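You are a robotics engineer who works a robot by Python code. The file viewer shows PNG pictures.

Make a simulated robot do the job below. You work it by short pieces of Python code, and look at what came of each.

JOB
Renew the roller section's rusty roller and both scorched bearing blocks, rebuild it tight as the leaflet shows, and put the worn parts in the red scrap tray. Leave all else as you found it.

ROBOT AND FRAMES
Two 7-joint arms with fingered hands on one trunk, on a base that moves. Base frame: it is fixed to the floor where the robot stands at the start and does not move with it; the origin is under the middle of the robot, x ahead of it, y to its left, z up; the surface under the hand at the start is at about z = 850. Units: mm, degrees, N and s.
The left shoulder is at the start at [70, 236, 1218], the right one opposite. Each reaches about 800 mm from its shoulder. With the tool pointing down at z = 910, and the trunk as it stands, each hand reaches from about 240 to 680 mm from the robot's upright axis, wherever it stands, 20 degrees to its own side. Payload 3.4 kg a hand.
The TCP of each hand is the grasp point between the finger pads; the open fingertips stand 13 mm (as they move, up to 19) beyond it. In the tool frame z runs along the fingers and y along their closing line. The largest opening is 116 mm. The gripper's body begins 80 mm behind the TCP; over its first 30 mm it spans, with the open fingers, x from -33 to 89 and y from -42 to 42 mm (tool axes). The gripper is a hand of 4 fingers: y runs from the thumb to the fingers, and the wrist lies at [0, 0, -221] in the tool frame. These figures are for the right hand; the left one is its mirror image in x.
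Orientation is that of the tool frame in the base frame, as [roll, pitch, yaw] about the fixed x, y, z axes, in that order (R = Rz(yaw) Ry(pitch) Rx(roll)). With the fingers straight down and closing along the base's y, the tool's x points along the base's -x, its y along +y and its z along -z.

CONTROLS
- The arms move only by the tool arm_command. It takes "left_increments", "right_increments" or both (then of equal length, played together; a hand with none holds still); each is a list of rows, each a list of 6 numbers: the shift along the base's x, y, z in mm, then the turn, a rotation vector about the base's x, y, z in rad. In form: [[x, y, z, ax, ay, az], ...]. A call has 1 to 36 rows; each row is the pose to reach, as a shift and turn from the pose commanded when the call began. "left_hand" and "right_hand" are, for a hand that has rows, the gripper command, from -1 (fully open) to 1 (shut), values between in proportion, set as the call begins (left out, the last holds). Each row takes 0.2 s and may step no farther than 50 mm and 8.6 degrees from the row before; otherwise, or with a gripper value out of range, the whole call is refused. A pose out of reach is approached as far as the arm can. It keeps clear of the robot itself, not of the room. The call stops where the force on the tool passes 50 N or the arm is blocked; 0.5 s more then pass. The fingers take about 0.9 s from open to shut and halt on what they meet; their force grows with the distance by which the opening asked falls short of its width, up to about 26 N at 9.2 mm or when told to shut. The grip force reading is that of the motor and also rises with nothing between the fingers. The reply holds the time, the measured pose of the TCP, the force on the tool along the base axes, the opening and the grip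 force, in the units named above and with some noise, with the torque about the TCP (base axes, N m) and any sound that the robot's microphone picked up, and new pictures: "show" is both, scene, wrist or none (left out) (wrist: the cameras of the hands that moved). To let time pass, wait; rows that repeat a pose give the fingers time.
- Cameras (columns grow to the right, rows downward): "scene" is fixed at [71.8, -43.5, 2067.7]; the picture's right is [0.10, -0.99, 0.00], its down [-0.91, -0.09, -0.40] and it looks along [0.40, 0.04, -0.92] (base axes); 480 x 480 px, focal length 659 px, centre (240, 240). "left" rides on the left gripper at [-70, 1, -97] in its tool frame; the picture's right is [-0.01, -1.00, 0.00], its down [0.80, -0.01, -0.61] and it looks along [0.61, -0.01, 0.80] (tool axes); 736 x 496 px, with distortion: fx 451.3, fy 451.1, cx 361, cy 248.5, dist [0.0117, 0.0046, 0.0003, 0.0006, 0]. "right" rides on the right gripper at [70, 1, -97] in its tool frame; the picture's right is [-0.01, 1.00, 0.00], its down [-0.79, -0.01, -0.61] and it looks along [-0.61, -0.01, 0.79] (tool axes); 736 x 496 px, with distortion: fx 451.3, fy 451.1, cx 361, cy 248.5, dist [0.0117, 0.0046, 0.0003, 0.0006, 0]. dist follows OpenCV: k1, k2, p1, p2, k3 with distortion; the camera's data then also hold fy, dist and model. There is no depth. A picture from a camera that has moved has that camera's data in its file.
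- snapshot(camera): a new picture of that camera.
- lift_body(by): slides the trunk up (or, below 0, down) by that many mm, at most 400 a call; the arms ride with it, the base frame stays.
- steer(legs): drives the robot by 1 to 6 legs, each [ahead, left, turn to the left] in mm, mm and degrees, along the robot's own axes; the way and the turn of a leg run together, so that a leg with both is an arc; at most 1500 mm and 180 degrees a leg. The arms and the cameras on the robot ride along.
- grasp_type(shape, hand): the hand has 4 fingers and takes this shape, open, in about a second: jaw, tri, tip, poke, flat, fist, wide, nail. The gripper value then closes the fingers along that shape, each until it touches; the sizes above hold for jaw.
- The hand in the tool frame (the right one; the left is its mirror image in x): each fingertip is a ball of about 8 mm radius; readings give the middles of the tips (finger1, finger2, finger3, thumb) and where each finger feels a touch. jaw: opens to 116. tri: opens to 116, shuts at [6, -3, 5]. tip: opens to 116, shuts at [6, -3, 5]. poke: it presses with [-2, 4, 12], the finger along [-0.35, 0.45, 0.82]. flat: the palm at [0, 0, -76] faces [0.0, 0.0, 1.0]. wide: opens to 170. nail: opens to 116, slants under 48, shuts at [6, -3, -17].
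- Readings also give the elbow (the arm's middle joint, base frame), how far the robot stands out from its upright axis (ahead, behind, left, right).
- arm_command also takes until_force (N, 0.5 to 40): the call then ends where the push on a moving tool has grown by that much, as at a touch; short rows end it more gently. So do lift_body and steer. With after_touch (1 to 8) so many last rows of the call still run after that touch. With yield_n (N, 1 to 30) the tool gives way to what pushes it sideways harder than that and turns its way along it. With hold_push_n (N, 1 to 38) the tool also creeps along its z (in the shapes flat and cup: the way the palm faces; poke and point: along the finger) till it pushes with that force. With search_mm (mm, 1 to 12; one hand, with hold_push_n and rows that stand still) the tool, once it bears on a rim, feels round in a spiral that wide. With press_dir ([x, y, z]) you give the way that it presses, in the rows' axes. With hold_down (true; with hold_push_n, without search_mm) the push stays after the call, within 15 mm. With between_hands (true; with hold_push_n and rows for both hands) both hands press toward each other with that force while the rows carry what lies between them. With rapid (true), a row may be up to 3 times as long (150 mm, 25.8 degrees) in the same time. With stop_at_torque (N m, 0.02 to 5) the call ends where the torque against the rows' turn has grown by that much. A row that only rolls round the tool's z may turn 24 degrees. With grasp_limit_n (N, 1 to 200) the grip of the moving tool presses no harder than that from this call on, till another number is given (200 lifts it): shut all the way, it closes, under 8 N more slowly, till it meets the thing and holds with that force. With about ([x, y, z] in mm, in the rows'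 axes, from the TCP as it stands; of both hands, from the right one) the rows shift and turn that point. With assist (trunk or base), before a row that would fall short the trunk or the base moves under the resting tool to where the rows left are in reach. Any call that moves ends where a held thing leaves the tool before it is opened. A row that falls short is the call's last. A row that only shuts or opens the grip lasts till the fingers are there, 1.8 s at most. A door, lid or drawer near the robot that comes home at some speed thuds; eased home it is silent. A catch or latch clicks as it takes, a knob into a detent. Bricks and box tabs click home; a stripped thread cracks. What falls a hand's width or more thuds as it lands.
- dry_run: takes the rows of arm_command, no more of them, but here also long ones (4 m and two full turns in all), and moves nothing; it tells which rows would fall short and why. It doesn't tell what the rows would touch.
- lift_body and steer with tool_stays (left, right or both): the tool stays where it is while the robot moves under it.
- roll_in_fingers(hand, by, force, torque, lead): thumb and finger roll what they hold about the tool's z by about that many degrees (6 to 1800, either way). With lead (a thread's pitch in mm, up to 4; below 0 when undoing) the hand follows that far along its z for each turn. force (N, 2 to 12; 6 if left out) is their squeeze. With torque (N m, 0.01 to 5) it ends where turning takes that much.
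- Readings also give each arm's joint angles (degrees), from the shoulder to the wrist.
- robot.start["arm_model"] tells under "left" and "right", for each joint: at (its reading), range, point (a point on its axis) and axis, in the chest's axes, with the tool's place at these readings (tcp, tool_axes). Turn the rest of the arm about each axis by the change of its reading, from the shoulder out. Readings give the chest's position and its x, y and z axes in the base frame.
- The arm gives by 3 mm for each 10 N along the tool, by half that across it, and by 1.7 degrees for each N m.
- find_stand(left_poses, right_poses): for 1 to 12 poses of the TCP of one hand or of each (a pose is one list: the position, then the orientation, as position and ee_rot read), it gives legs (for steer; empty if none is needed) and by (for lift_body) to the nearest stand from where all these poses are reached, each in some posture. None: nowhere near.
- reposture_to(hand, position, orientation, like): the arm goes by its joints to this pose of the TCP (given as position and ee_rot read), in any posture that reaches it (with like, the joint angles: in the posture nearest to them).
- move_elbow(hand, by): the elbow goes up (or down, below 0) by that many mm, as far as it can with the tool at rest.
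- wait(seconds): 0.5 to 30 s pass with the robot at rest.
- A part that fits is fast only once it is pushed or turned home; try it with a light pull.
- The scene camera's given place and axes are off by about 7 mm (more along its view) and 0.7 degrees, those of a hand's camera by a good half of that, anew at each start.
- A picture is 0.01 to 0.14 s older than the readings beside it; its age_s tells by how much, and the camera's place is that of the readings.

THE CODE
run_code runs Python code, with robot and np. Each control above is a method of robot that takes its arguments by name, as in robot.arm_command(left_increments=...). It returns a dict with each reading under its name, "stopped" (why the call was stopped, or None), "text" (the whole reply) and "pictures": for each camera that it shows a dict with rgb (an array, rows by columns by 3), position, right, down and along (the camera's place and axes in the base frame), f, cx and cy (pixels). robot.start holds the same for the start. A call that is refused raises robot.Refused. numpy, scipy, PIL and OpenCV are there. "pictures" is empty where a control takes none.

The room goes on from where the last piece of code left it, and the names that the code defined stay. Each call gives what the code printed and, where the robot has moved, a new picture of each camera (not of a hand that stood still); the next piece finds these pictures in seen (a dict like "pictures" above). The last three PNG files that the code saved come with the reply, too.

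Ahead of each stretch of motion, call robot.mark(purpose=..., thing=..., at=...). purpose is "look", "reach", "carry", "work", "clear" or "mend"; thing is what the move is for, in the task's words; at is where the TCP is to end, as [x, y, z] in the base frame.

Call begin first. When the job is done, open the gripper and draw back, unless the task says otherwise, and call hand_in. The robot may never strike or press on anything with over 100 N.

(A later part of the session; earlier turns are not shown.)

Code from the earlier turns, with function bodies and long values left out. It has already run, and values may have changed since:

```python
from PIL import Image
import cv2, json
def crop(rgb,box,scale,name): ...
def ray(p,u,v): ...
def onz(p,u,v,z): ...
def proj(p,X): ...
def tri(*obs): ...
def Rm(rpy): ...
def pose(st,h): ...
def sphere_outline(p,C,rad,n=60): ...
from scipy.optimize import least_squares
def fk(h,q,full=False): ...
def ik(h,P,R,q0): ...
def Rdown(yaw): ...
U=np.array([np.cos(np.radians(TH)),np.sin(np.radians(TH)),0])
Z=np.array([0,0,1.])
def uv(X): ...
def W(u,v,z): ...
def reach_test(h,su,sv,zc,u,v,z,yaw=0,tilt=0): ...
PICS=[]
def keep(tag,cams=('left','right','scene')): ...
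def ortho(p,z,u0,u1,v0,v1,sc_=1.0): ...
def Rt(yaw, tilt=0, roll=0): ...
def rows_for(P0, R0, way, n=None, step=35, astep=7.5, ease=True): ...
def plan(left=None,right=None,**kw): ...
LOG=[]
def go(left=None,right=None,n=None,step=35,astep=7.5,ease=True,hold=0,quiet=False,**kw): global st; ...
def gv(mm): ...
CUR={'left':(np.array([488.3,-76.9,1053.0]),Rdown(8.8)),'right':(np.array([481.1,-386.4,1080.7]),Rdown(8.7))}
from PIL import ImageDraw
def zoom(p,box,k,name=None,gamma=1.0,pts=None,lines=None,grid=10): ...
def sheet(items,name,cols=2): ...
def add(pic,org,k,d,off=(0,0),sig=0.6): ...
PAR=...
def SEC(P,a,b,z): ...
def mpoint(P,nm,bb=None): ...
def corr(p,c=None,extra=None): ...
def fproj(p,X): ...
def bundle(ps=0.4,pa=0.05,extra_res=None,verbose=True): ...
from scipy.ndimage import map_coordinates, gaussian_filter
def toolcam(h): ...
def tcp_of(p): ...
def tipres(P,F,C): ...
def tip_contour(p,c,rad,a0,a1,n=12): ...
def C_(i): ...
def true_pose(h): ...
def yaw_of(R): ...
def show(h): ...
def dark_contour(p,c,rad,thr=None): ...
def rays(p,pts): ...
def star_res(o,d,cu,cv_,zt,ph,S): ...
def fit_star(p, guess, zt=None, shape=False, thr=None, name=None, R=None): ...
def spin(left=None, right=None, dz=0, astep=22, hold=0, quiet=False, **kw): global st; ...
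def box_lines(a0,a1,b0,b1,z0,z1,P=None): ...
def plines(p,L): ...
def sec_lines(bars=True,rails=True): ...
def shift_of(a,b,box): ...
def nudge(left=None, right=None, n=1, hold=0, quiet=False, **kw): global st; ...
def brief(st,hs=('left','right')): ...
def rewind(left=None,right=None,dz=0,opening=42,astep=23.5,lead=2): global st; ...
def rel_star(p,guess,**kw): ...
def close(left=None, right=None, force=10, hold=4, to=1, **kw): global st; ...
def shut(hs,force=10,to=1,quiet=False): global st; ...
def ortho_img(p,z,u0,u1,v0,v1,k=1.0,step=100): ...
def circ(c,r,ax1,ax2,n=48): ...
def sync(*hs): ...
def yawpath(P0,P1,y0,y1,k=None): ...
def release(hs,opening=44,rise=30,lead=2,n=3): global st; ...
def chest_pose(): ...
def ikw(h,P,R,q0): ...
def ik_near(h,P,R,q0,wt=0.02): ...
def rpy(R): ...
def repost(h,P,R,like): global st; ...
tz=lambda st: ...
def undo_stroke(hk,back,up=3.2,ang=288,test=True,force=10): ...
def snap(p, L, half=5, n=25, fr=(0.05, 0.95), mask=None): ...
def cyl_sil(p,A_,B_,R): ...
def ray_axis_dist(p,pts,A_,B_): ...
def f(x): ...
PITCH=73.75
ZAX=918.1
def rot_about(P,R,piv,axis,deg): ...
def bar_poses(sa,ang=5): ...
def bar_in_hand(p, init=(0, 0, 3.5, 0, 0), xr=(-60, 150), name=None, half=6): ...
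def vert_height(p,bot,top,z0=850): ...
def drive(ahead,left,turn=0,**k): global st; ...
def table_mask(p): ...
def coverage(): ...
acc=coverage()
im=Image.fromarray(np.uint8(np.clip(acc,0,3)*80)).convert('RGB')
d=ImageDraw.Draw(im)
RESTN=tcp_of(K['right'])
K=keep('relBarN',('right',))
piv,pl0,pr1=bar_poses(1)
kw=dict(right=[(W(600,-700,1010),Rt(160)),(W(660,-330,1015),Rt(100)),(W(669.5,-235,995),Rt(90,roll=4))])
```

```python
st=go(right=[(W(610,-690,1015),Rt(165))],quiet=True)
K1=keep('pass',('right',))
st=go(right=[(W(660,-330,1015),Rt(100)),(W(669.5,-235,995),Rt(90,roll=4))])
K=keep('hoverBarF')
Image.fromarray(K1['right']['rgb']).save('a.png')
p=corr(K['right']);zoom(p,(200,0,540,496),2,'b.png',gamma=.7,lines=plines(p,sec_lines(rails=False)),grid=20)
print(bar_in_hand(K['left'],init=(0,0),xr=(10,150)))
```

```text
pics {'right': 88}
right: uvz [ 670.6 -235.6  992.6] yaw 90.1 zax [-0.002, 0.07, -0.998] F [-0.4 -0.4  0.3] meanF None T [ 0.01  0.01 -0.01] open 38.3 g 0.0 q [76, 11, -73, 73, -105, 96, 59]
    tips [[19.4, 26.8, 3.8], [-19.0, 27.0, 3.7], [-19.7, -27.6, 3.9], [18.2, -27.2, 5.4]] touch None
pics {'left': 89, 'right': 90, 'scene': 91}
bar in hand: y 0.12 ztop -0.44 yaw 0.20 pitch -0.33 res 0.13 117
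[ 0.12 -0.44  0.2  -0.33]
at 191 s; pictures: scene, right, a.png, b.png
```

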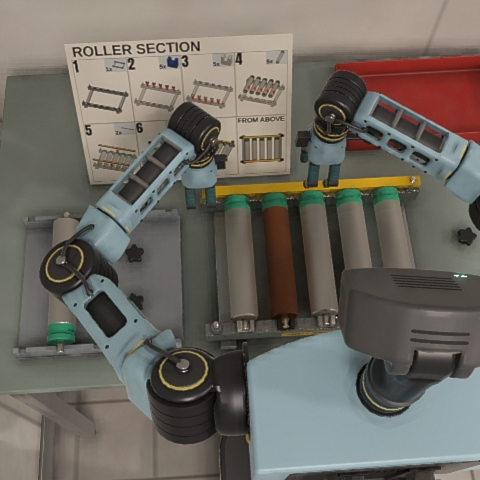

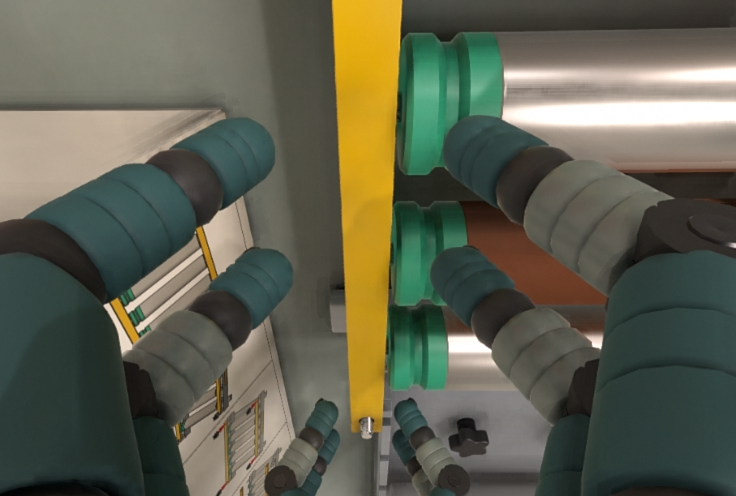

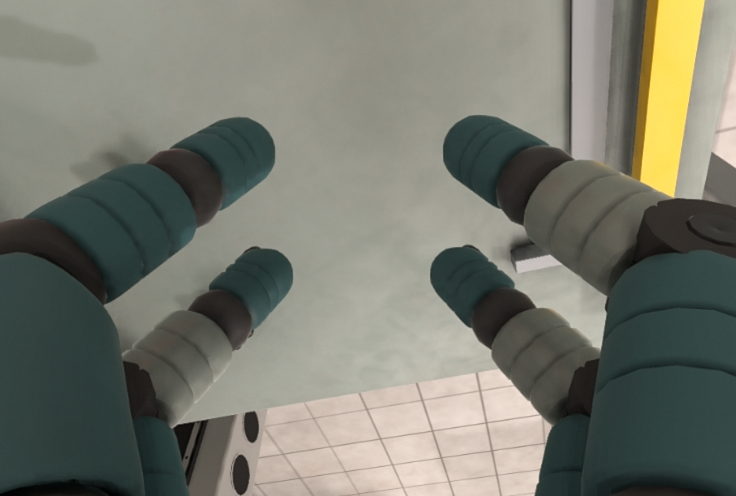

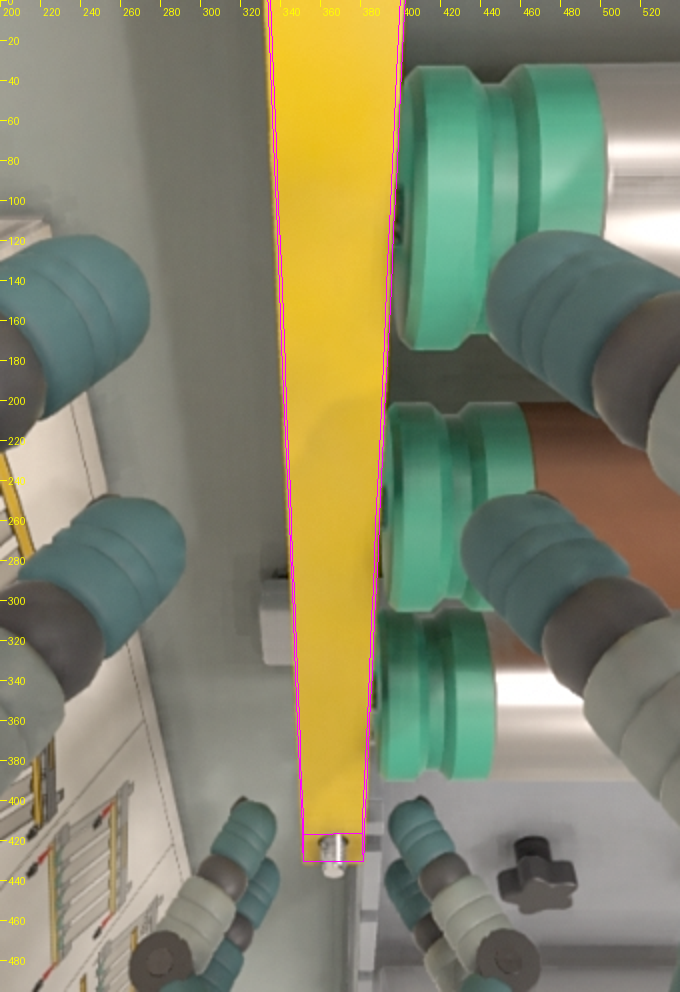

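```python
for h in ('left','right'): CUR[h]=tcp_of(K[h])
robot.mark(purpose='work',thing='far yellow bar',at=list(pr1[0]))
st=shut(('left',),force=15)
P0,R0_=CUR['left']
way=[rot_about(P0,R0_,piv,U,a) for a in (1.25,2.5,3.75,5)]
st=go(left=way,right=[(pr1[0]-Z*0.5,pr1[1])],n=7,until_force=12,hold=1)
K=keep('liftF',('left','right'))
x=bar_in_hand(K['right'],init=(0,0),name='a.png',half=8)
```

```text
left: uvz [668.3 -17.7 936. ] yaw 90.3 zax [0.0, -0.002, -1.0] F [-0.1  0.8 -1.3] meanF [ 0.1  0.1 -0.2] T [ 0.03  0.02 -0.03] open 2.0 g 14.7 q [63, 41, -66, 89, -110, 95, 42]
    tips [[-19.3, 7.3, 5.1], [19.3, 16.0, 4.7], [19.0, -14.6, 3.7], [-17.4, -4.3, 3.1]] touch [None, [19.3, 10.4, 4.2], [19.3, -8.7, 3.6], None]
left: uvz [670.5 -21.  974.5] yaw 90.2 zax [-0.0, 0.087, -0.996] F [-0.2  4.4 -0.8] meanF None T [ 0.04 -0.01 -0.03] open 2.0 g 15.2 q [68, 39, -66, 90, -111, 103, 45]
    tips [[-19.3, 7.3, 5.1], [19.3, 16.0, 4.7], [19.0, -14.6, 3.7], [-17.4, -4.3, 3.1]] touch [None, [18.9, 10.5, 3.6], [19.4, -9.1, 4.2], None]
right: uvz [ 668.  -235.7  956.5] yaw 90.1 zax [-0.002, 0.085, -0.996] F [ 0.5 -0.8  0.7] meanF None T [-0.05  0.02  0.01] open 38.3 g 0.0 q [73, 12, -75, 74, -107, 92, 58]
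    tips [[19.4, 26.8, 3.8], [-19.0, 27.0, 3.7], [-19.7, -27.6, 3.9], [18.2, -27.2, 5.4]] touch None
pics {'left': 92, 'right': 93}
bar in hand: y -0.05 ztop 0.57 yaw 0.01 pitch -0.80 res 0.14 102
at 197 s; pictures: scene, right, left, a.png
```

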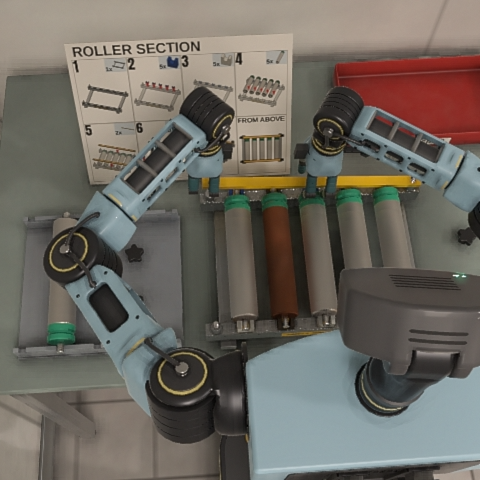

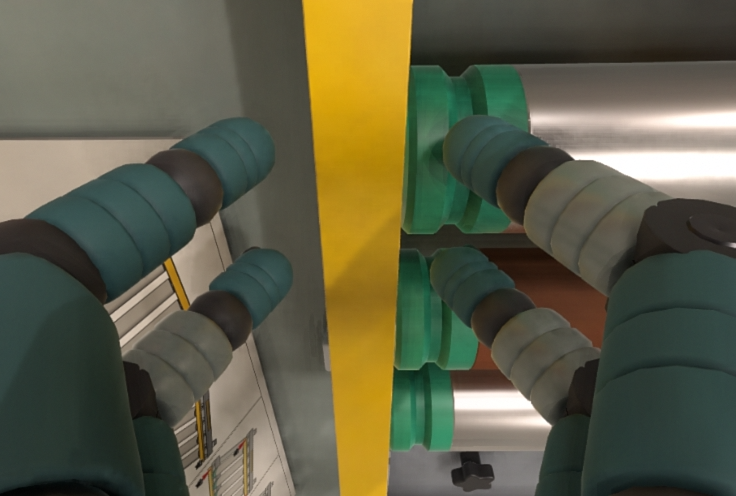

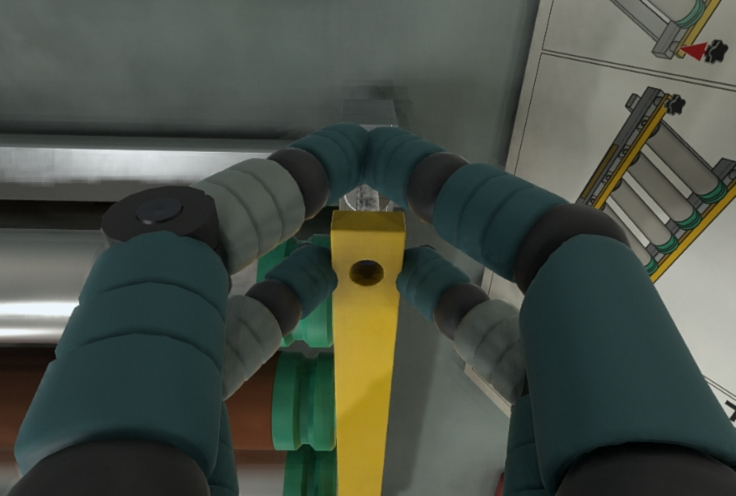

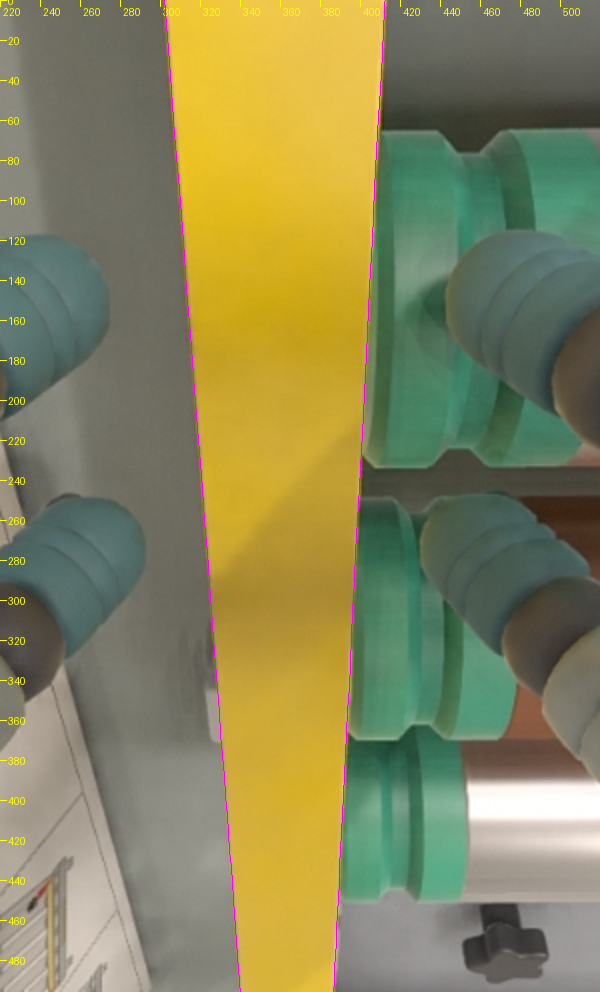

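```python
st=close(right=(0,0,-0.8,0),force=18,hold=5)
K=keep('gripBarF',('right',));x=bar_in_hand(K['right'],init=(0,1))
GRIPF=tcp_of(K['right']);print(uv(GRIPF[0]))
robot.mark(purpose='carry',thing='far yellow bar',at=list(W(580,-781,876)))
PL,RL=CUR['left']
rows_l=[[0.]*6]*2+[[float(a) for a in np.r_[W(-10,45,40)*f_,0,0,0]] for f_ in (.25,.6,1)]
st=robot.arm_command(left_increments=rows_l,left_hand=gv(44));LOG.append(st);CUR['left']=(PL+W(-10,45,40),RL);brief(st)
st=nudge(right=(0,0,26),n=6,until_force=8)
K=keep('upBarF');x=bar_in_hand(K['right'],init=(0,1))
# finger profile from the open-hand pictures
q=corr(toolcam('right'))
def onx(q,u,v,x): 
    o,d=ray(q,u,v);return o+d*(x-o[0])/d[0]
print([onx(q,u,v,19).round(1).tolist() for u,v in [(200,153),(148,187),(75,240),(20,270)]])
```

```text
right: uvz [ 668.5 -234.   953.7] yaw 90.1 zax [-0.002, 0.085, -0.996] F [ 3.  -0.1  1.5] meanF [ 1.7 -0.1  0.1] T [ 0.02 -0.06  0.07] open 17.1 g 18.5 q [73, 12, -75, 74, -107, 92, 58]
    tips [[18.7, 15.4, 3.7], [-18.5, 15.7, 3.7], [-18.5, -15.7, 5.0], [17.5, -15.5, 3.6]] touch [[19.0, 10.1, 4.2], [-18.5, 11.1, 3.7], [-19.5, -10.2, 4.4], [17.6, -9.8, 3.9]]
pics {'right': 94}
bar in hand: y -0.27 ztop -0.60 yaw -0.08 pitch -0.79 res 0.15 94
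[ 669.62 -234.06  956.3 ]
left: uvz [ 658.2   24.5 1014. ] yaw 90.2 zax [-0.0, 0.084, -0.996] F [ 0.1  0.2 -0.4] meanF None T [-0.02 -0.01 -0.01] open 43.5 g 0.1 q [72, 47, -65, 94, -106, 106, 42]
    tips [[-18.4, 29.7, 5.0], [18.3, 31.3, 5.2], [19.1, -30.3, 5.6], [-19.1, -30.4, 4.2]] touch None
right: uvz [ 668.  -234.   953.5] yaw 90.2 zax [-0.004, 0.085, -0.996] F [-0.1  2.2 -0.8] meanF None T [-0.04  0.01  0.05] open 17.1 g 17.5 q [73, 12, -75, 74, -107, 92, 58]
    tips [[18.7, 15.4, 3.7], [-18.5, 15.7, 3.7], [-19.1, -14.2, 3.5], [17.5, -15.5, 3.6]] touch [[19.2, 9.9, 3.7], [-19.0, 9.5, 3.8], [-18.7, -10.1, 4.0], [17.9, -10.5, 4.1]]
right: uvz [ 667.6 -235.3  981. ] yaw 90.0 zax [-0.002, 0.084, -0.996] F [ 0.3  0.5 -2.9] meanF None T [ 0.    0.03 -0.02] open 17.2 g 17.9 q [75, 12, -73, 75, -105, 94, 59]
    tips [[18.7, 15.4, 3.7], [-18.5, 15.7, 3.7], [-18.3, -16.4, 4.0], [17.5, -15.5, 3.6]] touch [[18.7, 10.6, 4.7], [-19.4, 9.6, 4.1], [-18.7, -10.0, 4.8], [18.0, -10.0, 4.1]]
pics {'left': 95, 'right': 96, 'scene': 97}
bar in hand: y -0.25 ztop -0.61 yaw -0.21 pitch -0.68 res 0.14 92
[[19.0, -36.4, 4.0], [19.0, -42.5, -11.5], [19.0, -48.2, -29.5], [19.0, -52.7, -37.3]]
at 204 s; pictures: scene, right, left
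```

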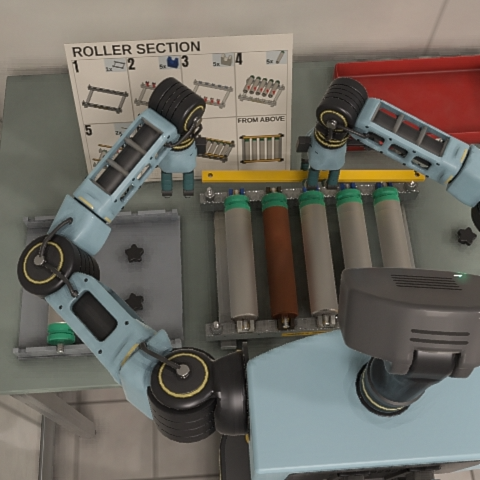

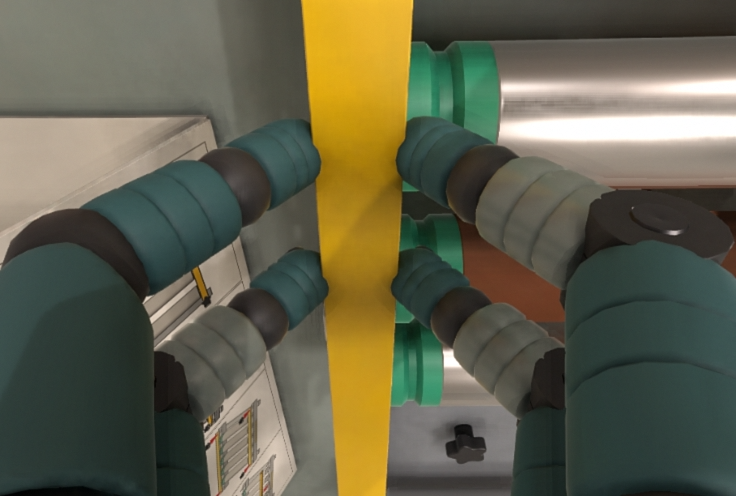

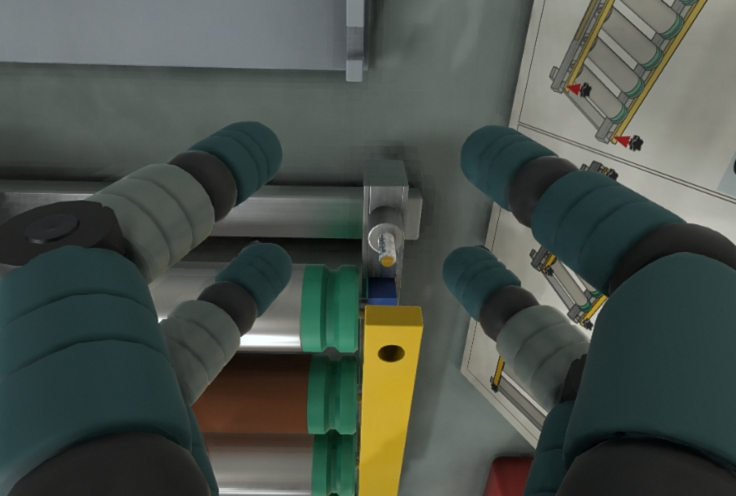

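```python
sync('left','right')
kw=dict(right=[(W(650,-290,1012),Rt(90)),(W(600,-560,1005),Rt(135)),(W(580,-770,950),Rt(180)),(W(580,-781,884),Rt(180))])
print(robot.dry_run(**plan(**kw))['text'][:100])
st=go(**kw)
st=nudge(right=(0,0,-16),n=8,until_force=2.8)
K=keep('onRest2');x=bar_in_hand(K['right'],init=(0,1))
RESTF=tcp_of(K['right']);print(uv(RESTF[0]),yaw_of(RESTF[1]))
zoom(K['scene'],(195,170,445,230),5,'a.png',gamma=.7)
```

```text
every row is in reach
right fingertips at the last pose, as now bent (base frame): [[710.0, -698.0, 
right: uvz [ 581.2 -782.5  882.1] yaw 180.0 zax [-0.003, 0.009, -1.0] F [-0.1  1.  -1.6] meanF None T [-0.02 -0.01  0.04] open 17.2 g 17.8 q [55, 79, -71, 76, -92, 74, -94]
    tips [[18.9, 14.4, 3.6], [-19.2, 13.9, 4.1], [-18.3, -16.4, 4.0], [17.5, -15.5, 3.6]] touch [[19.0, 8.6, 4.4], [-19.1, 8.7, 3.6], [-19.0, -11.1, 4.4], [17.4, -11.4, 4.5]]
STOPPED: stopped in row 7 (right hand): the force on the tool changed by as much as was asked; the commanded pose now lies on the row's line, as far along as the tool got
right: uvz [ 580.8 -780.4  873.2] yaw 180.0 zax [-0.002, 0.009, -1.0] F [-0.2 -0.9 -2.1] meanF None T [-0.01 -0.02 -0.02] open 17.6 g 17.7 q [54, 78, -71, 75, -92, 72, -94]
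    tips [[18.9, 14.4, 3.6], [-19.2, 13.9, 4.1], [-18.3, -16.4, 4.0], [17.5, -15.5, 3.6]] touch [[19.1, 9.0, 4.6], [-18.2, 9.3, 4.2], [-19.3, -11.0, 3.9], [18.0, -10.9, 4.1]]
   stopped in row 7 (right hand) : the force on the tool changed by as much as was asked; the commanded pose now lies on the row's line, as far along as the tool got
pics {'left': 98, 'right': 99, 'scene': 100}
bar in hand: y -0.63 ztop 0.03 yaw -0.02 pitch 0.17 res 0.15 97
[ 580.11 -780.98  874.78] 179.94289454035734
at 212 s; pictures: scene, right, a.png
```

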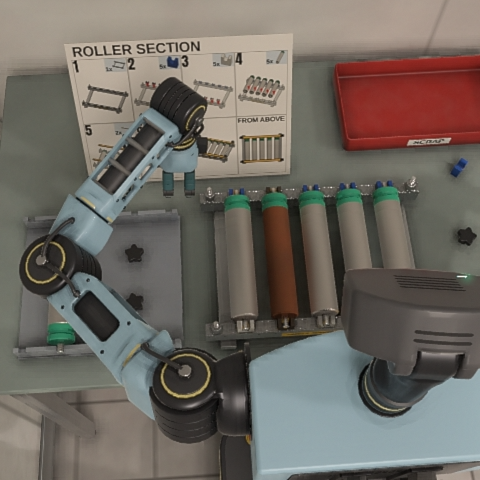

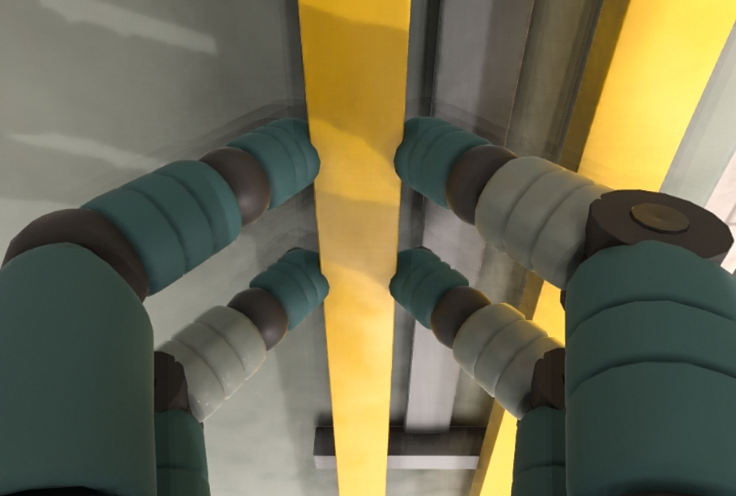

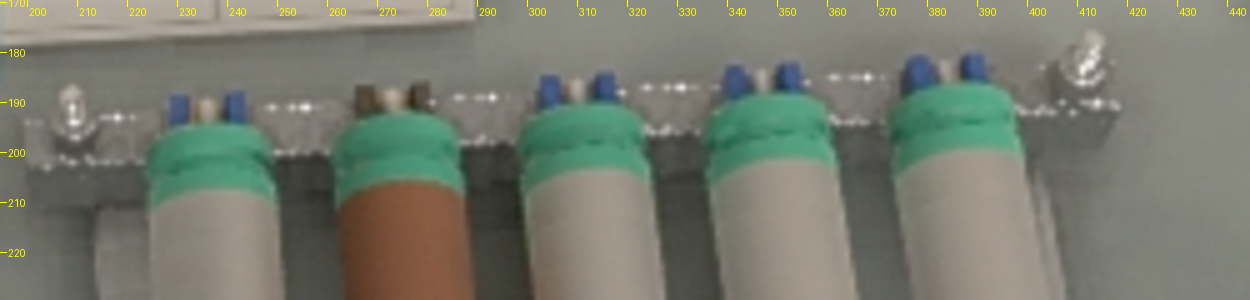

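```python
robot.mark(purpose='clear',thing='far yellow bar',at=list(W(580,-781,960)))
st=shut(('right',),force=3,quiet=True)
st=release(('right',),opening=38,rise=85,n=4)
K=keep('relBarF',('right',))
import warnings;warnings.filterwarnings('ignore')
ids=[4,30,33,43,63,67,88,101]
ims=[ortho_img(C_(i),850,300,1060,-1050,-450,0.6) for i in ids]
o=Image.new('RGB',(4*365,2*460))
for j,im in enumerate(ims): o.paste(im,((j%4)*365,(j//4)*460))
o.save('a.png')
```

```text
right: uvz [ 580.  -780.9  959.1] yaw 180.0 zax [-0.002, 0.005, -1.0] F [-0.8 -1.   0.3] meanF None T [-0.01 -0.04 -0.02] open 39.7 g 0.1 q [60, 83, -65, 81, -92, 85, -93]
    tips [[19.0, 27.4, 4.3], [-18.9, 26.3, 3.9], [-19.0, -27.3, 5.0], [17.1, -26.7, 4.0]] touch None
pics {'right': 101}
at 215 s; pictures: scene, right, a.png
```

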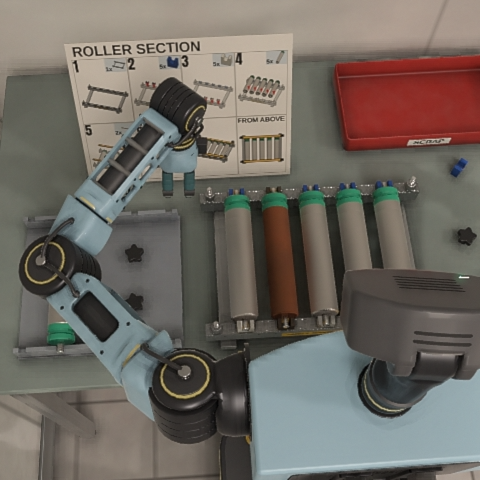

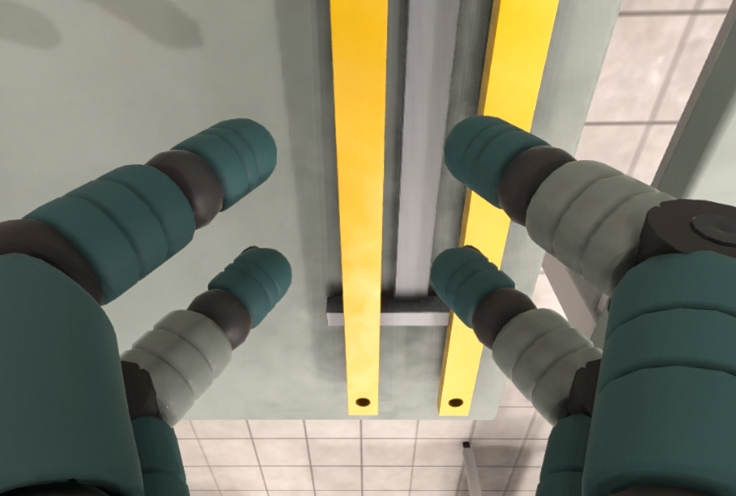

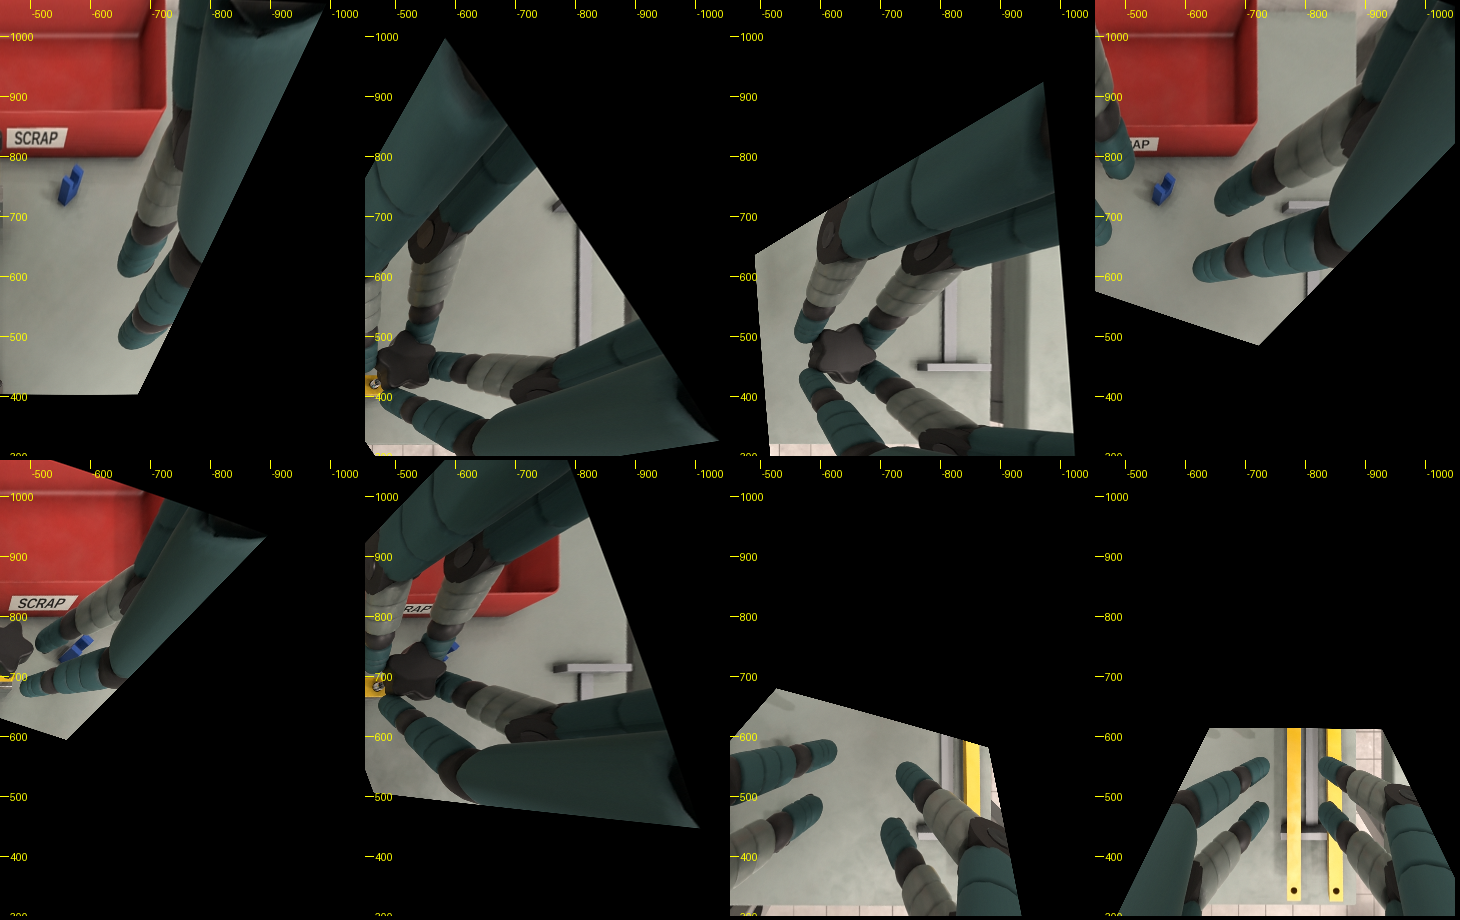

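```python
sync('left','right')
RUST=SEC(PAR,0,PITCH,ZAX);print(uv(RUST))
robot.mark(purpose='reach',thing='rusty roller',at=list(RUST+Z*4))
kw=dict(right=[(W(570,-700,1005),Rt(180)),(W(540,-260,1010),Rt(180)),(RUST+Z*72,Rt(180))],left=[(W(580,150,1060),Rt(130)),(W(470,275,1075),Rt(180))])
print(robot.dry_run(**plan(**kw))['text'][:200])
st=go(**kw,right_hand=gv(53),left_hand=-1)
K=keep('hoverRust')
ortho_img(corr(K['left']),850,350,1100,-100,600,1.3).save('a.png')
```

```text
[ 534.45 -159.85  918.1 ]
every row is in reach
left fingertips at the last pose, as now bent (base frame): [[410.0, 311.0, 1069.0], [447.0, 315.0, 1069.0], [439.0, 376.0, 1070.0], [401.0, 370.0, 1070.0]]
right fingertips at t
left: uvz [ 470.8  277.4 1076.1] yaw -180.0 zax [0.002, 0.002, -1.0] F [0.5 0.9 1. ] meanF None T [ 0.02  0.01 -0.04] open 115.8 g 0.0 q [62, 109, -56, 111, -79, 94, 94]
    tips [[-19.7, 66.3, 4.4], [18.6, 64.9, 5.2], [19.8, -65.6, 4.7], [-17.9, -66.7, 5.1]] touch None
right: uvz [ 535.2 -160.3  988.9] yaw 179.9 zax [-0.003, 0.0, -1.0] F [ 0.8 -0.3  0.7] meanF None T [-0.02  0.02  0.  ] open 53.3 g 0.0 q [79, 5, -83, 93, -100, 97, -2]
    tips [[19.0, 33.9, 3.9], [-18.4, 35.1, 4.1], [-18.7, -33.6, 4.8], [17.5, -35.0, 3.9]] touch None
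pics {'left': 102, 'right': 103, 'scene': 104}
at 220 s; pictures: scene, right, left, a.png
```

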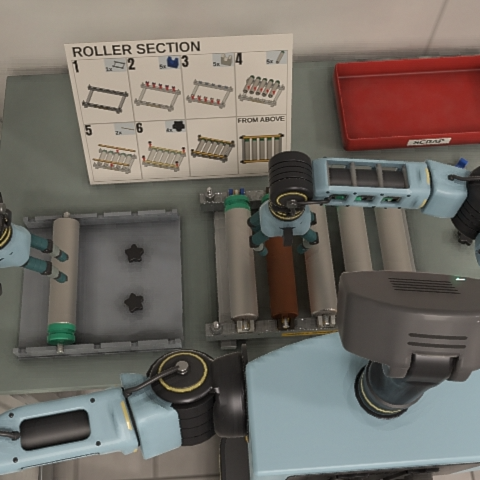

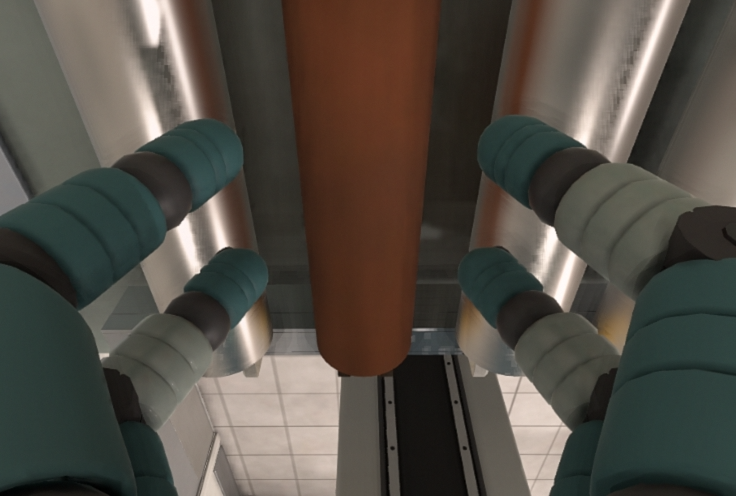

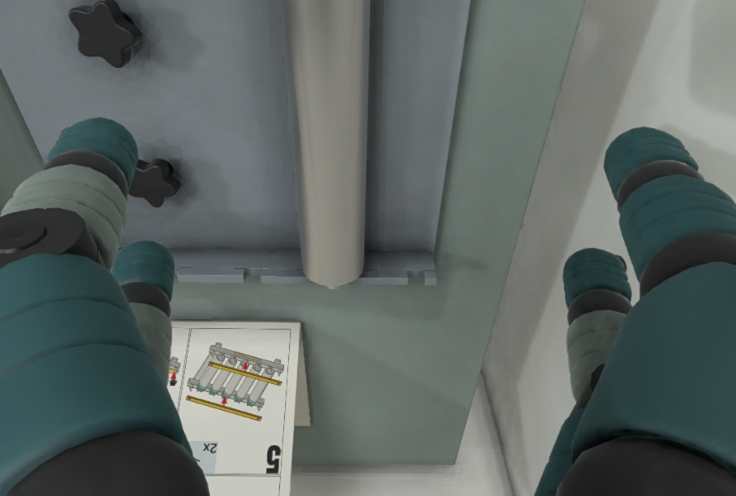

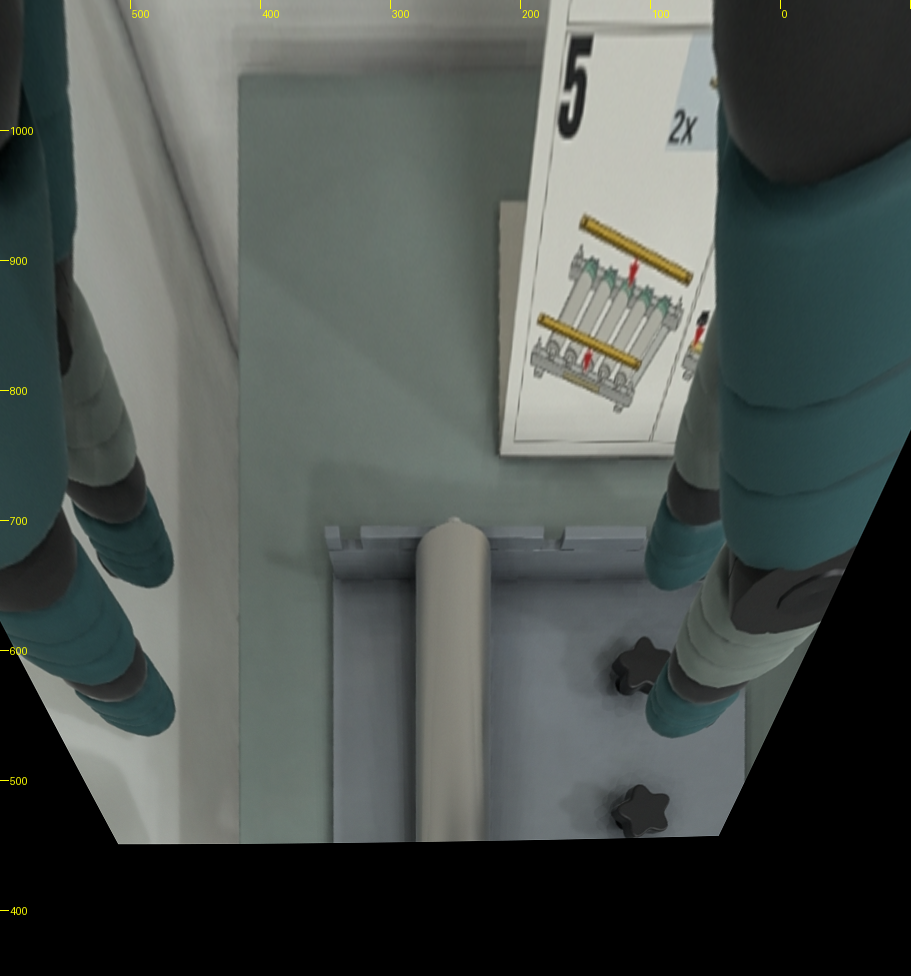

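```python
def fit_cyl(p,A0,B0,R=25,half=8,name=None,free_z=True):
    # axis through A0..B0; fit sideways shifts of both ends and a common rise
    ax=(B0-A0)/np.linalg.norm(B0-A0);side=np.cross(Z,ax);side/=np.linalg.norm(side);up=np.cross(ax,side)
    ends=lambda x:(A0+side*x[0]+up*x[2],B0+side*x[1]+up*x[2]);x=np.zeros(3)
    for hf in (half,3):
        pts=np.vstack([snap(p,L,half=hf,n=40,fr=(0,1)) for L in cyl_sil(p,*ends(x),R)])
        o=least_squares(lambda x:np.r_[ray_axis_dist(p,pts,*ends(x))-R,x[2]*(0.01 if free_z else 30)],x,loss='cauchy',f_scale=.25);x=o.x
    A_,B_=ends(x);print('cyl',uv(A_).round(2),uv(B_).round(2),'res %.2f'%np.median(np.abs(o.fun)),len(pts))
    if name: zoom(p,(180,0,560,496),2,name,gamma=.7,lines=plines(p,cyl_sil(p,A_,B_,R)),grid=20)
    return A_,B_
p=corr(K['right']);A_,B_=fit_cyl(p,RUST-U*110,RUST+U*50)
CUR['right']=tcp_of(K['right']);print(uv(CUR['right'][0]))
vR=uv(A_+(B_-A_)*110/160)[1]
tgt=W(534.4,vR,ZAX+3.0)
st=go(right=[(tgt+Z*35,Rt(180))],n=2,quiet=True)
st=go(right=[(tgt,Rt(180))],n=7,ease=False,until_force=6)
K=keep('atRust',('right',))
```

```text
cyl [ 424.45 -159.31  918.24] [ 584.45 -159.21  918.24] res 0.05 71
[ 533.51 -158.6   988.42]
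right: uvz [ 534.9 -159.6  923.7] yaw -179.9 zax [0.003, 0.0, -1.0] F [ 0.1 -0.4  0. ] meanF None T [-0.02  0.02  0.01] open 53.3 g 0.1 q [74, 5, -89, 91, -106, 90, -4]
    tips [[19.0, 33.9, 3.9], [-18.4, 35.1, 4.1], [-18.7, -33.6, 4.8], [17.5, -35.0, 3.9]] touch None
pics {'right': 105}
at 223 s; pictures: scene, right
```

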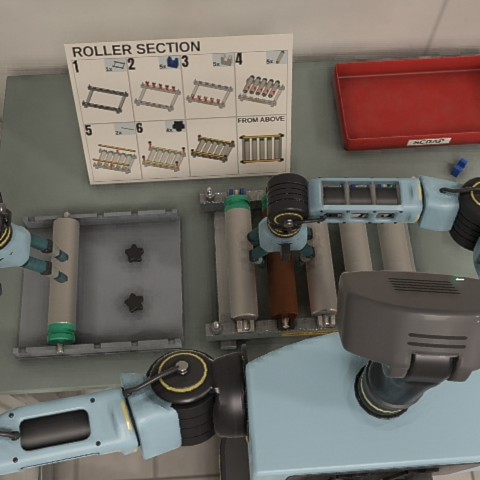

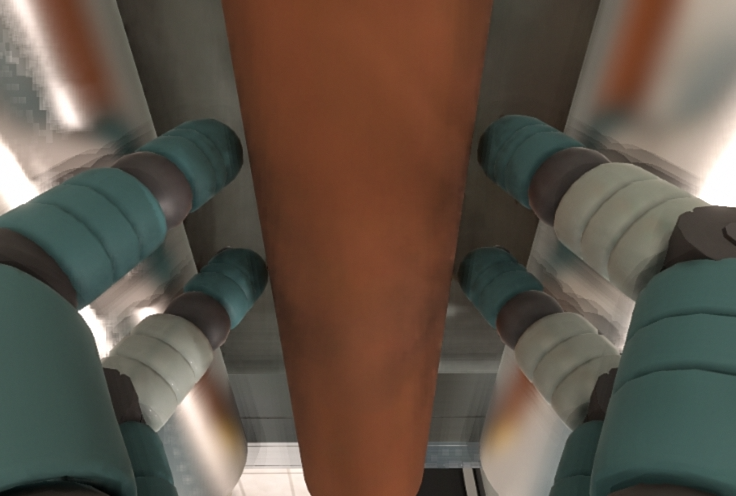

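```python
def cyl_in_hand(p,z0=4,name=None,half=10,xr=(-55,90)):
    h=p['cam'];q=corr(toolcam(h));q['rgb']=p['rgb'];sg=-1 if h=='right' else 1
    ends=lambda x:[np.array([sg*t,x[0]+np.radians(x[2])*t,x[1]+np.radians(x[3])*t]) for t in xr];x=np.array([0,z0,0,0.])
    for hf in (half,3):
        pts=np.vstack([snap(q,L,half=hf,n=60,fr=(0,1)) for L in cyl_sil(q,*ends(x),25)])
        o=least_squares(lambda x:ray_axis_dist(q,pts,*ends(x))-25,x,loss='cauchy',f_scale=.2);x=o.x
    print('roller in hand: y %.2f z %.2f yaw %.2f pitch %.2f'%tuple(x),'res %.2f'%np.median(np.abs(o.fun)),len(pts))
    if name: zoom(q,(180,0,560,496),2,name,gamma=.7,lines=plines(q,cyl_sil(q,*ends(x),25)),grid=20)
    return x
x=cyl_in_hand(K['right'])
dz=float(np.clip(3.0-x[1],-3,0))
st=close(right=(0,0,dz,0),force=200,hold=3)
robot.mark(purpose='carry',thing='rusty roller',at=list(W(872,-500,882)))
st=nudge(right=(0,0,22),n=5,until_force=15,hold=2)
K=keep('upRust');x=cyl_in_hand(K['right'])
```

```text
roller in hand: y -0.11 z 5.51 yaw -0.02 pitch -0.18 res 0.03 108
right: uvz [ 535.4 -159.5  919.7] yaw -179.9 zax [0.003, 0.0, -1.0] F [ 0.4 -0.6  0.4] meanF [0.  0.4 1.3] T [-0.01  0.08  0.04] open 44.2 g 26.6 q [74, 5, -89, 91, -106, 90, -4]
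    tips [[19.4, 30.1, 4.2], [-19.1, 30.1, 4.0], [-19.2, -30.0, 3.6], [18.3, -29.1, 3.4]] touch [[18.0, 24.5, 3.7], [-18.9, 24.2, 5.4], [-19.3, -24.3, 4.0], [17.3, -24.5, 3.8]]
right: uvz [ 535.2 -160.9  942.3] yaw -179.9 zax [0.003, 0.0, -1.0] F [ 0.7 -0.1 -6.1] meanF [-0.1 -0.2 -5.4] T [0.03 0.02 0.  ] open 44.2 g 25.8 q [76, 5, -87, 92, -105, 92, -3]
    tips [[19.4, 30.1, 4.2], [-19.1, 30.1, 4.0], [-19.2, -30.0, 3.6], [18.3, -29.1, 3.4]] touch [[19.2, 24.8, 4.3], [-19.9, 25.1, 5.4], [-19.1, -24.6, 4.4], [17.5, -23.7, 3.7]]
pics {'left': 106, 'right': 107, 'scene': 108}
roller in hand: y 0.56 z 2.75 yaw -0.02 pitch 0.03 res 0.03 111
at 226 s; pictures: scene, right
```

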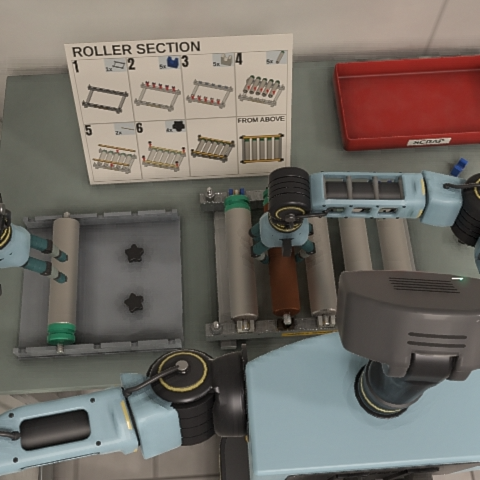

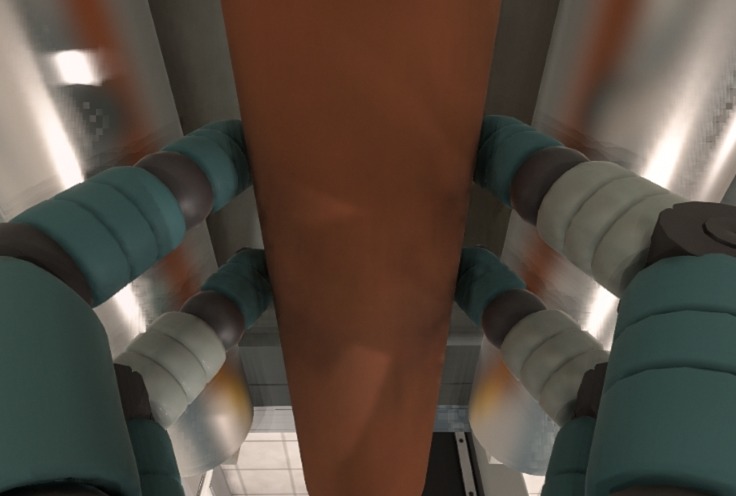

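```python
p=C_(108)
for z in (1250,1300,1350): print('chest front',z,uv(onz(p,330,331,z)))
p=C_(43);q=C_(4)
print('tray front right rim',uv(tri((p,272,367),(q,149,428))[0]),'back right rim',uv(onz(p,346,469,905)))
print(vert_height(q,(470,386),(482,422)))
print(uv(onz(p,280,326,850)),uv(onz(p,347,432,853)))
sync('right')
kw=dict(right=[(W(535,-160,1005),Rt(180)),(W(640,-380,1015),Rt(130)),(W(785,-503,985),Rt(90,tilt=5))])
print(robot.dry_run(**plan(**kw))['text'][:200])
print(ik_near('right',W(872-85,-503,882),Rt(90,tilt=5),[80,20,-80,50,-100,90,30]))
```

```text
chest front 1250 [ 287.74 -186.69 1250.  ]
chest front 1300 [ 273.97 -178.79 1300.  ]
chest front 1350 [ 260.2  -170.89 1350.  ]
tray front right rim [ 798.38 -680.97  902.28] back right rim [ 985.69 -676.89  905.  ]
(array([ 803.66, -328.32,  850.  ]), np.float64(896.6095808319485))
[ 800.62 -681.81  850.  ] [ 996.94 -680.91  853.  ]
every row is in reach
right fingertips at the last pose, as now bent (base frame): [[823.0, -404.0, 977.0], [818.0, -366.0, 977.0], [876.0, -358.0, 982.0], [881.0, -394.0, 982.0]]
(array([  73.78,   24.29,  -80.84,   39.29, -102.51,   75.22,   15.33]), np.float64(0.007012805753480844))
at 226 s; pictures: scene
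```

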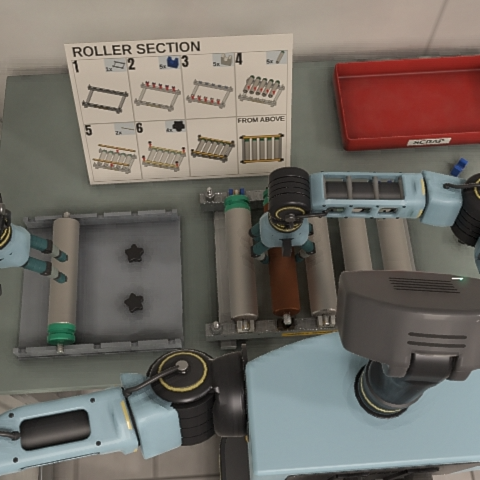

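```python
st=go(**kw)
drive(85,0)
K=keep('overTray');x=cyl_in_hand(K['right'])
kw=dict(right=[(W(872,-503,892),Rt(90,tilt=5))])
print(robot.dry_run(**plan(**kw))['text'][:200])
```

```text
right: uvz [ 785.3 -502.3  983. ] yaw 89.8 zax [0.089, -0.004, -0.996] F [ 0.4 -0.7 -6. ] meanF None T [-0.02 -0.01  0.01] open 44.1 g 26.2 q [81, 31, -75, 53, -105, 89, 21]
    tips [[19.4, 30.1, 4.2], [-19.1, 30.1, 4.0], [-19.2, -30.0, 3.6], [18.3, -29.1, 3.4]] touch [[19.3, 25.1, 3.5], [-19.0, 25.0, 4.0], [-19.0, -24.4, 4.0], [18.2, -24.6, 4.2]]
[264.3, -195.7, 9.1] [ 232.47 -232.62    0.  ]
left: uvz [ 553.6  276.6 1076. ] yaw -180.0 zax [0.003, 0.002, -1.0] F [ 0.6 -0.1 -0.2] meanF None T [ 0.03 -0.   -0.04] open 115.8 g 0.1 q [62, 110, -57, 111, -79, 93, 94]
    tips [[-19.7, 66.3, 4.4], [18.6, 64.9, 5.2], [19.8, -65.6, 4.7], [-17.9, -66.7, 5.1]] touch None
right: uvz [ 867.3 -502.3  984. ] yaw 89.8 zax [0.089, -0.004, -0.996] F [-0.  -0.7 -5.1] meanF None T [0.02 0.01 0.  ] open 44.1 g 26.2 q [81, 31, -75, 53, -105, 88, 21]
    tips [[19.4, 30.1, 4.2], [-19.1, 30.1, 4.0], [-19.2, -30.0, 3.6], [18.3, -29.1, 3.4]] touch [[18.7, 25.4, 4.5], [-19.0, 25.0, 5.1], [-18.7, -24.0, 4.1], [17.5, -23.7, 4.2]]
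pics {'left': 109, 'right': 110, 'scene': 111}
roller in hand: y 0.53 z 2.97 yaw -0.06 pitch 0.14 res 0.03 113
every row is in reach
right fingertips at the last pose, as now bent (base frame): [[911.0, -392.0, 884.0], [905.0, -354.0, 884.0], [963.0, -346.0, 889.0], [969.0, -382.0, 889.0]]
at 232 s; pictures: scene, right, left
```

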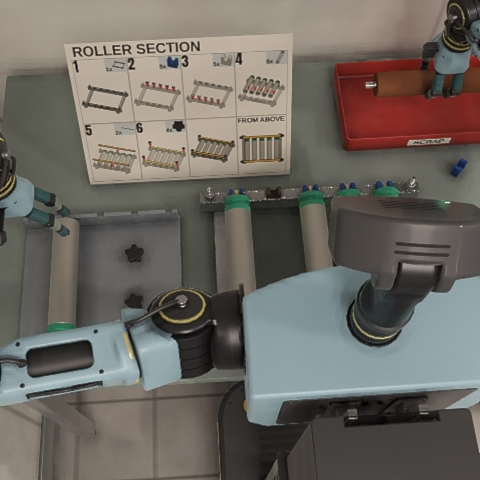

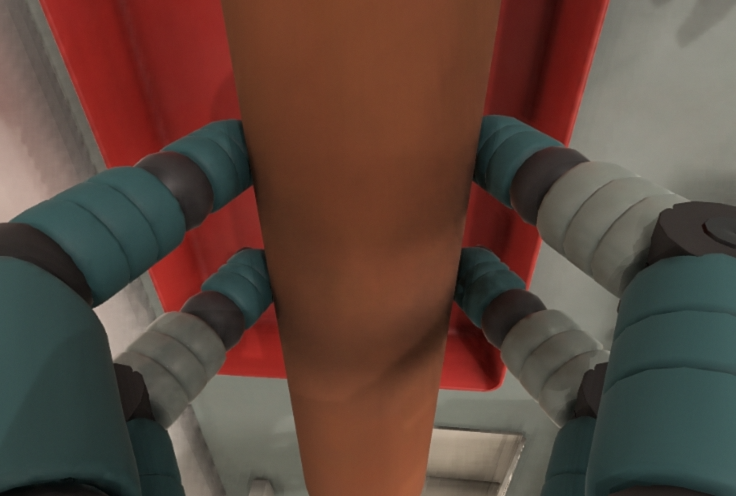

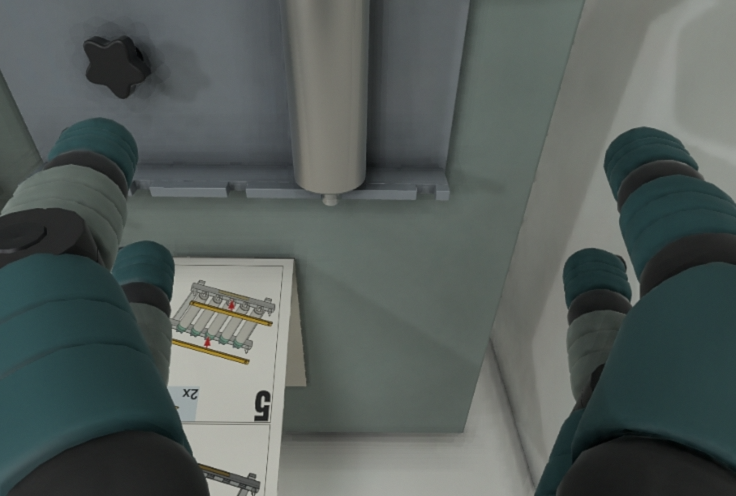

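```python
print(uv(onz(C_(110),262,480,850)),uv(onz(C_(110),262,488,865)))
zoom(PICS[110],(180,380,560,496),3,'a.png',gamma=.7)
st=go(**kw,step=25)
st=nudge(right=(0,0,-18),n=8,until_force=5)
K=keep('inTray',('right',));x=cyl_in_hand(K['right'])
```

```text
[990.85 -71.9  850.  ] [984.64 -87.31 865.  ]
right: uvz [ 872.6 -502.2  890.2] yaw 89.8 zax [0.087, -0.004, -0.996] F [-1.1 -0.4 -4.6] meanF None T [0.02 0.04 0.03] open 44.1 g 25.9 q [73, 26, -77, 43, -106, 78, 17]
    tips [[19.4, 30.1, 4.2], [-19.1, 30.1, 4.0], [-19.2, -30.0, 3.6], [18.3, -29.1, 3.4]] touch [[18.4, 24.4, 4.2], [-19.4, 25.0, 4.5], [-19.0, -24.3, 3.5], [18.0, -24.0, 4.4]]
STOPPED: stopped in row 7 (right hand): the force on the tool changed by as much as was asked; the commanded pose now lies on the row's line, as far along as the tool got
right: uvz [ 872.6 -502.7  882.5] yaw 89.8 zax [0.089, -0.004, -0.996] F [-0.2  1.2 -3.9] meanF None T [-0.   -0.02 -0.01] open 44.1 g 26.2 q [72, 25, -77, 41, -106, 77, 16]
    tips [[19.4, 30.1, 4.2], [-19.1, 30.1, 4.0], [-19.2, -30.0, 3.6], [18.3, -29.1, 3.4]] touch [[18.6, 25.0, 4.4], [-19.2, 24.9, 4.3], [-19.4, -24.8, 4.2], [18.4, -23.8, 3.1]]
   stopped in row 7 (right hand) : the force on the tool changed by as much as was asked; the commanded pose now lies on the row's line, as far along as the tool got
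pics {'right': 112}
roller in hand: y 0.47 z 2.90 yaw -0.06 pitch -0.06 res 0.03 105
at 236 s; pictures: scene, right, a.png
```

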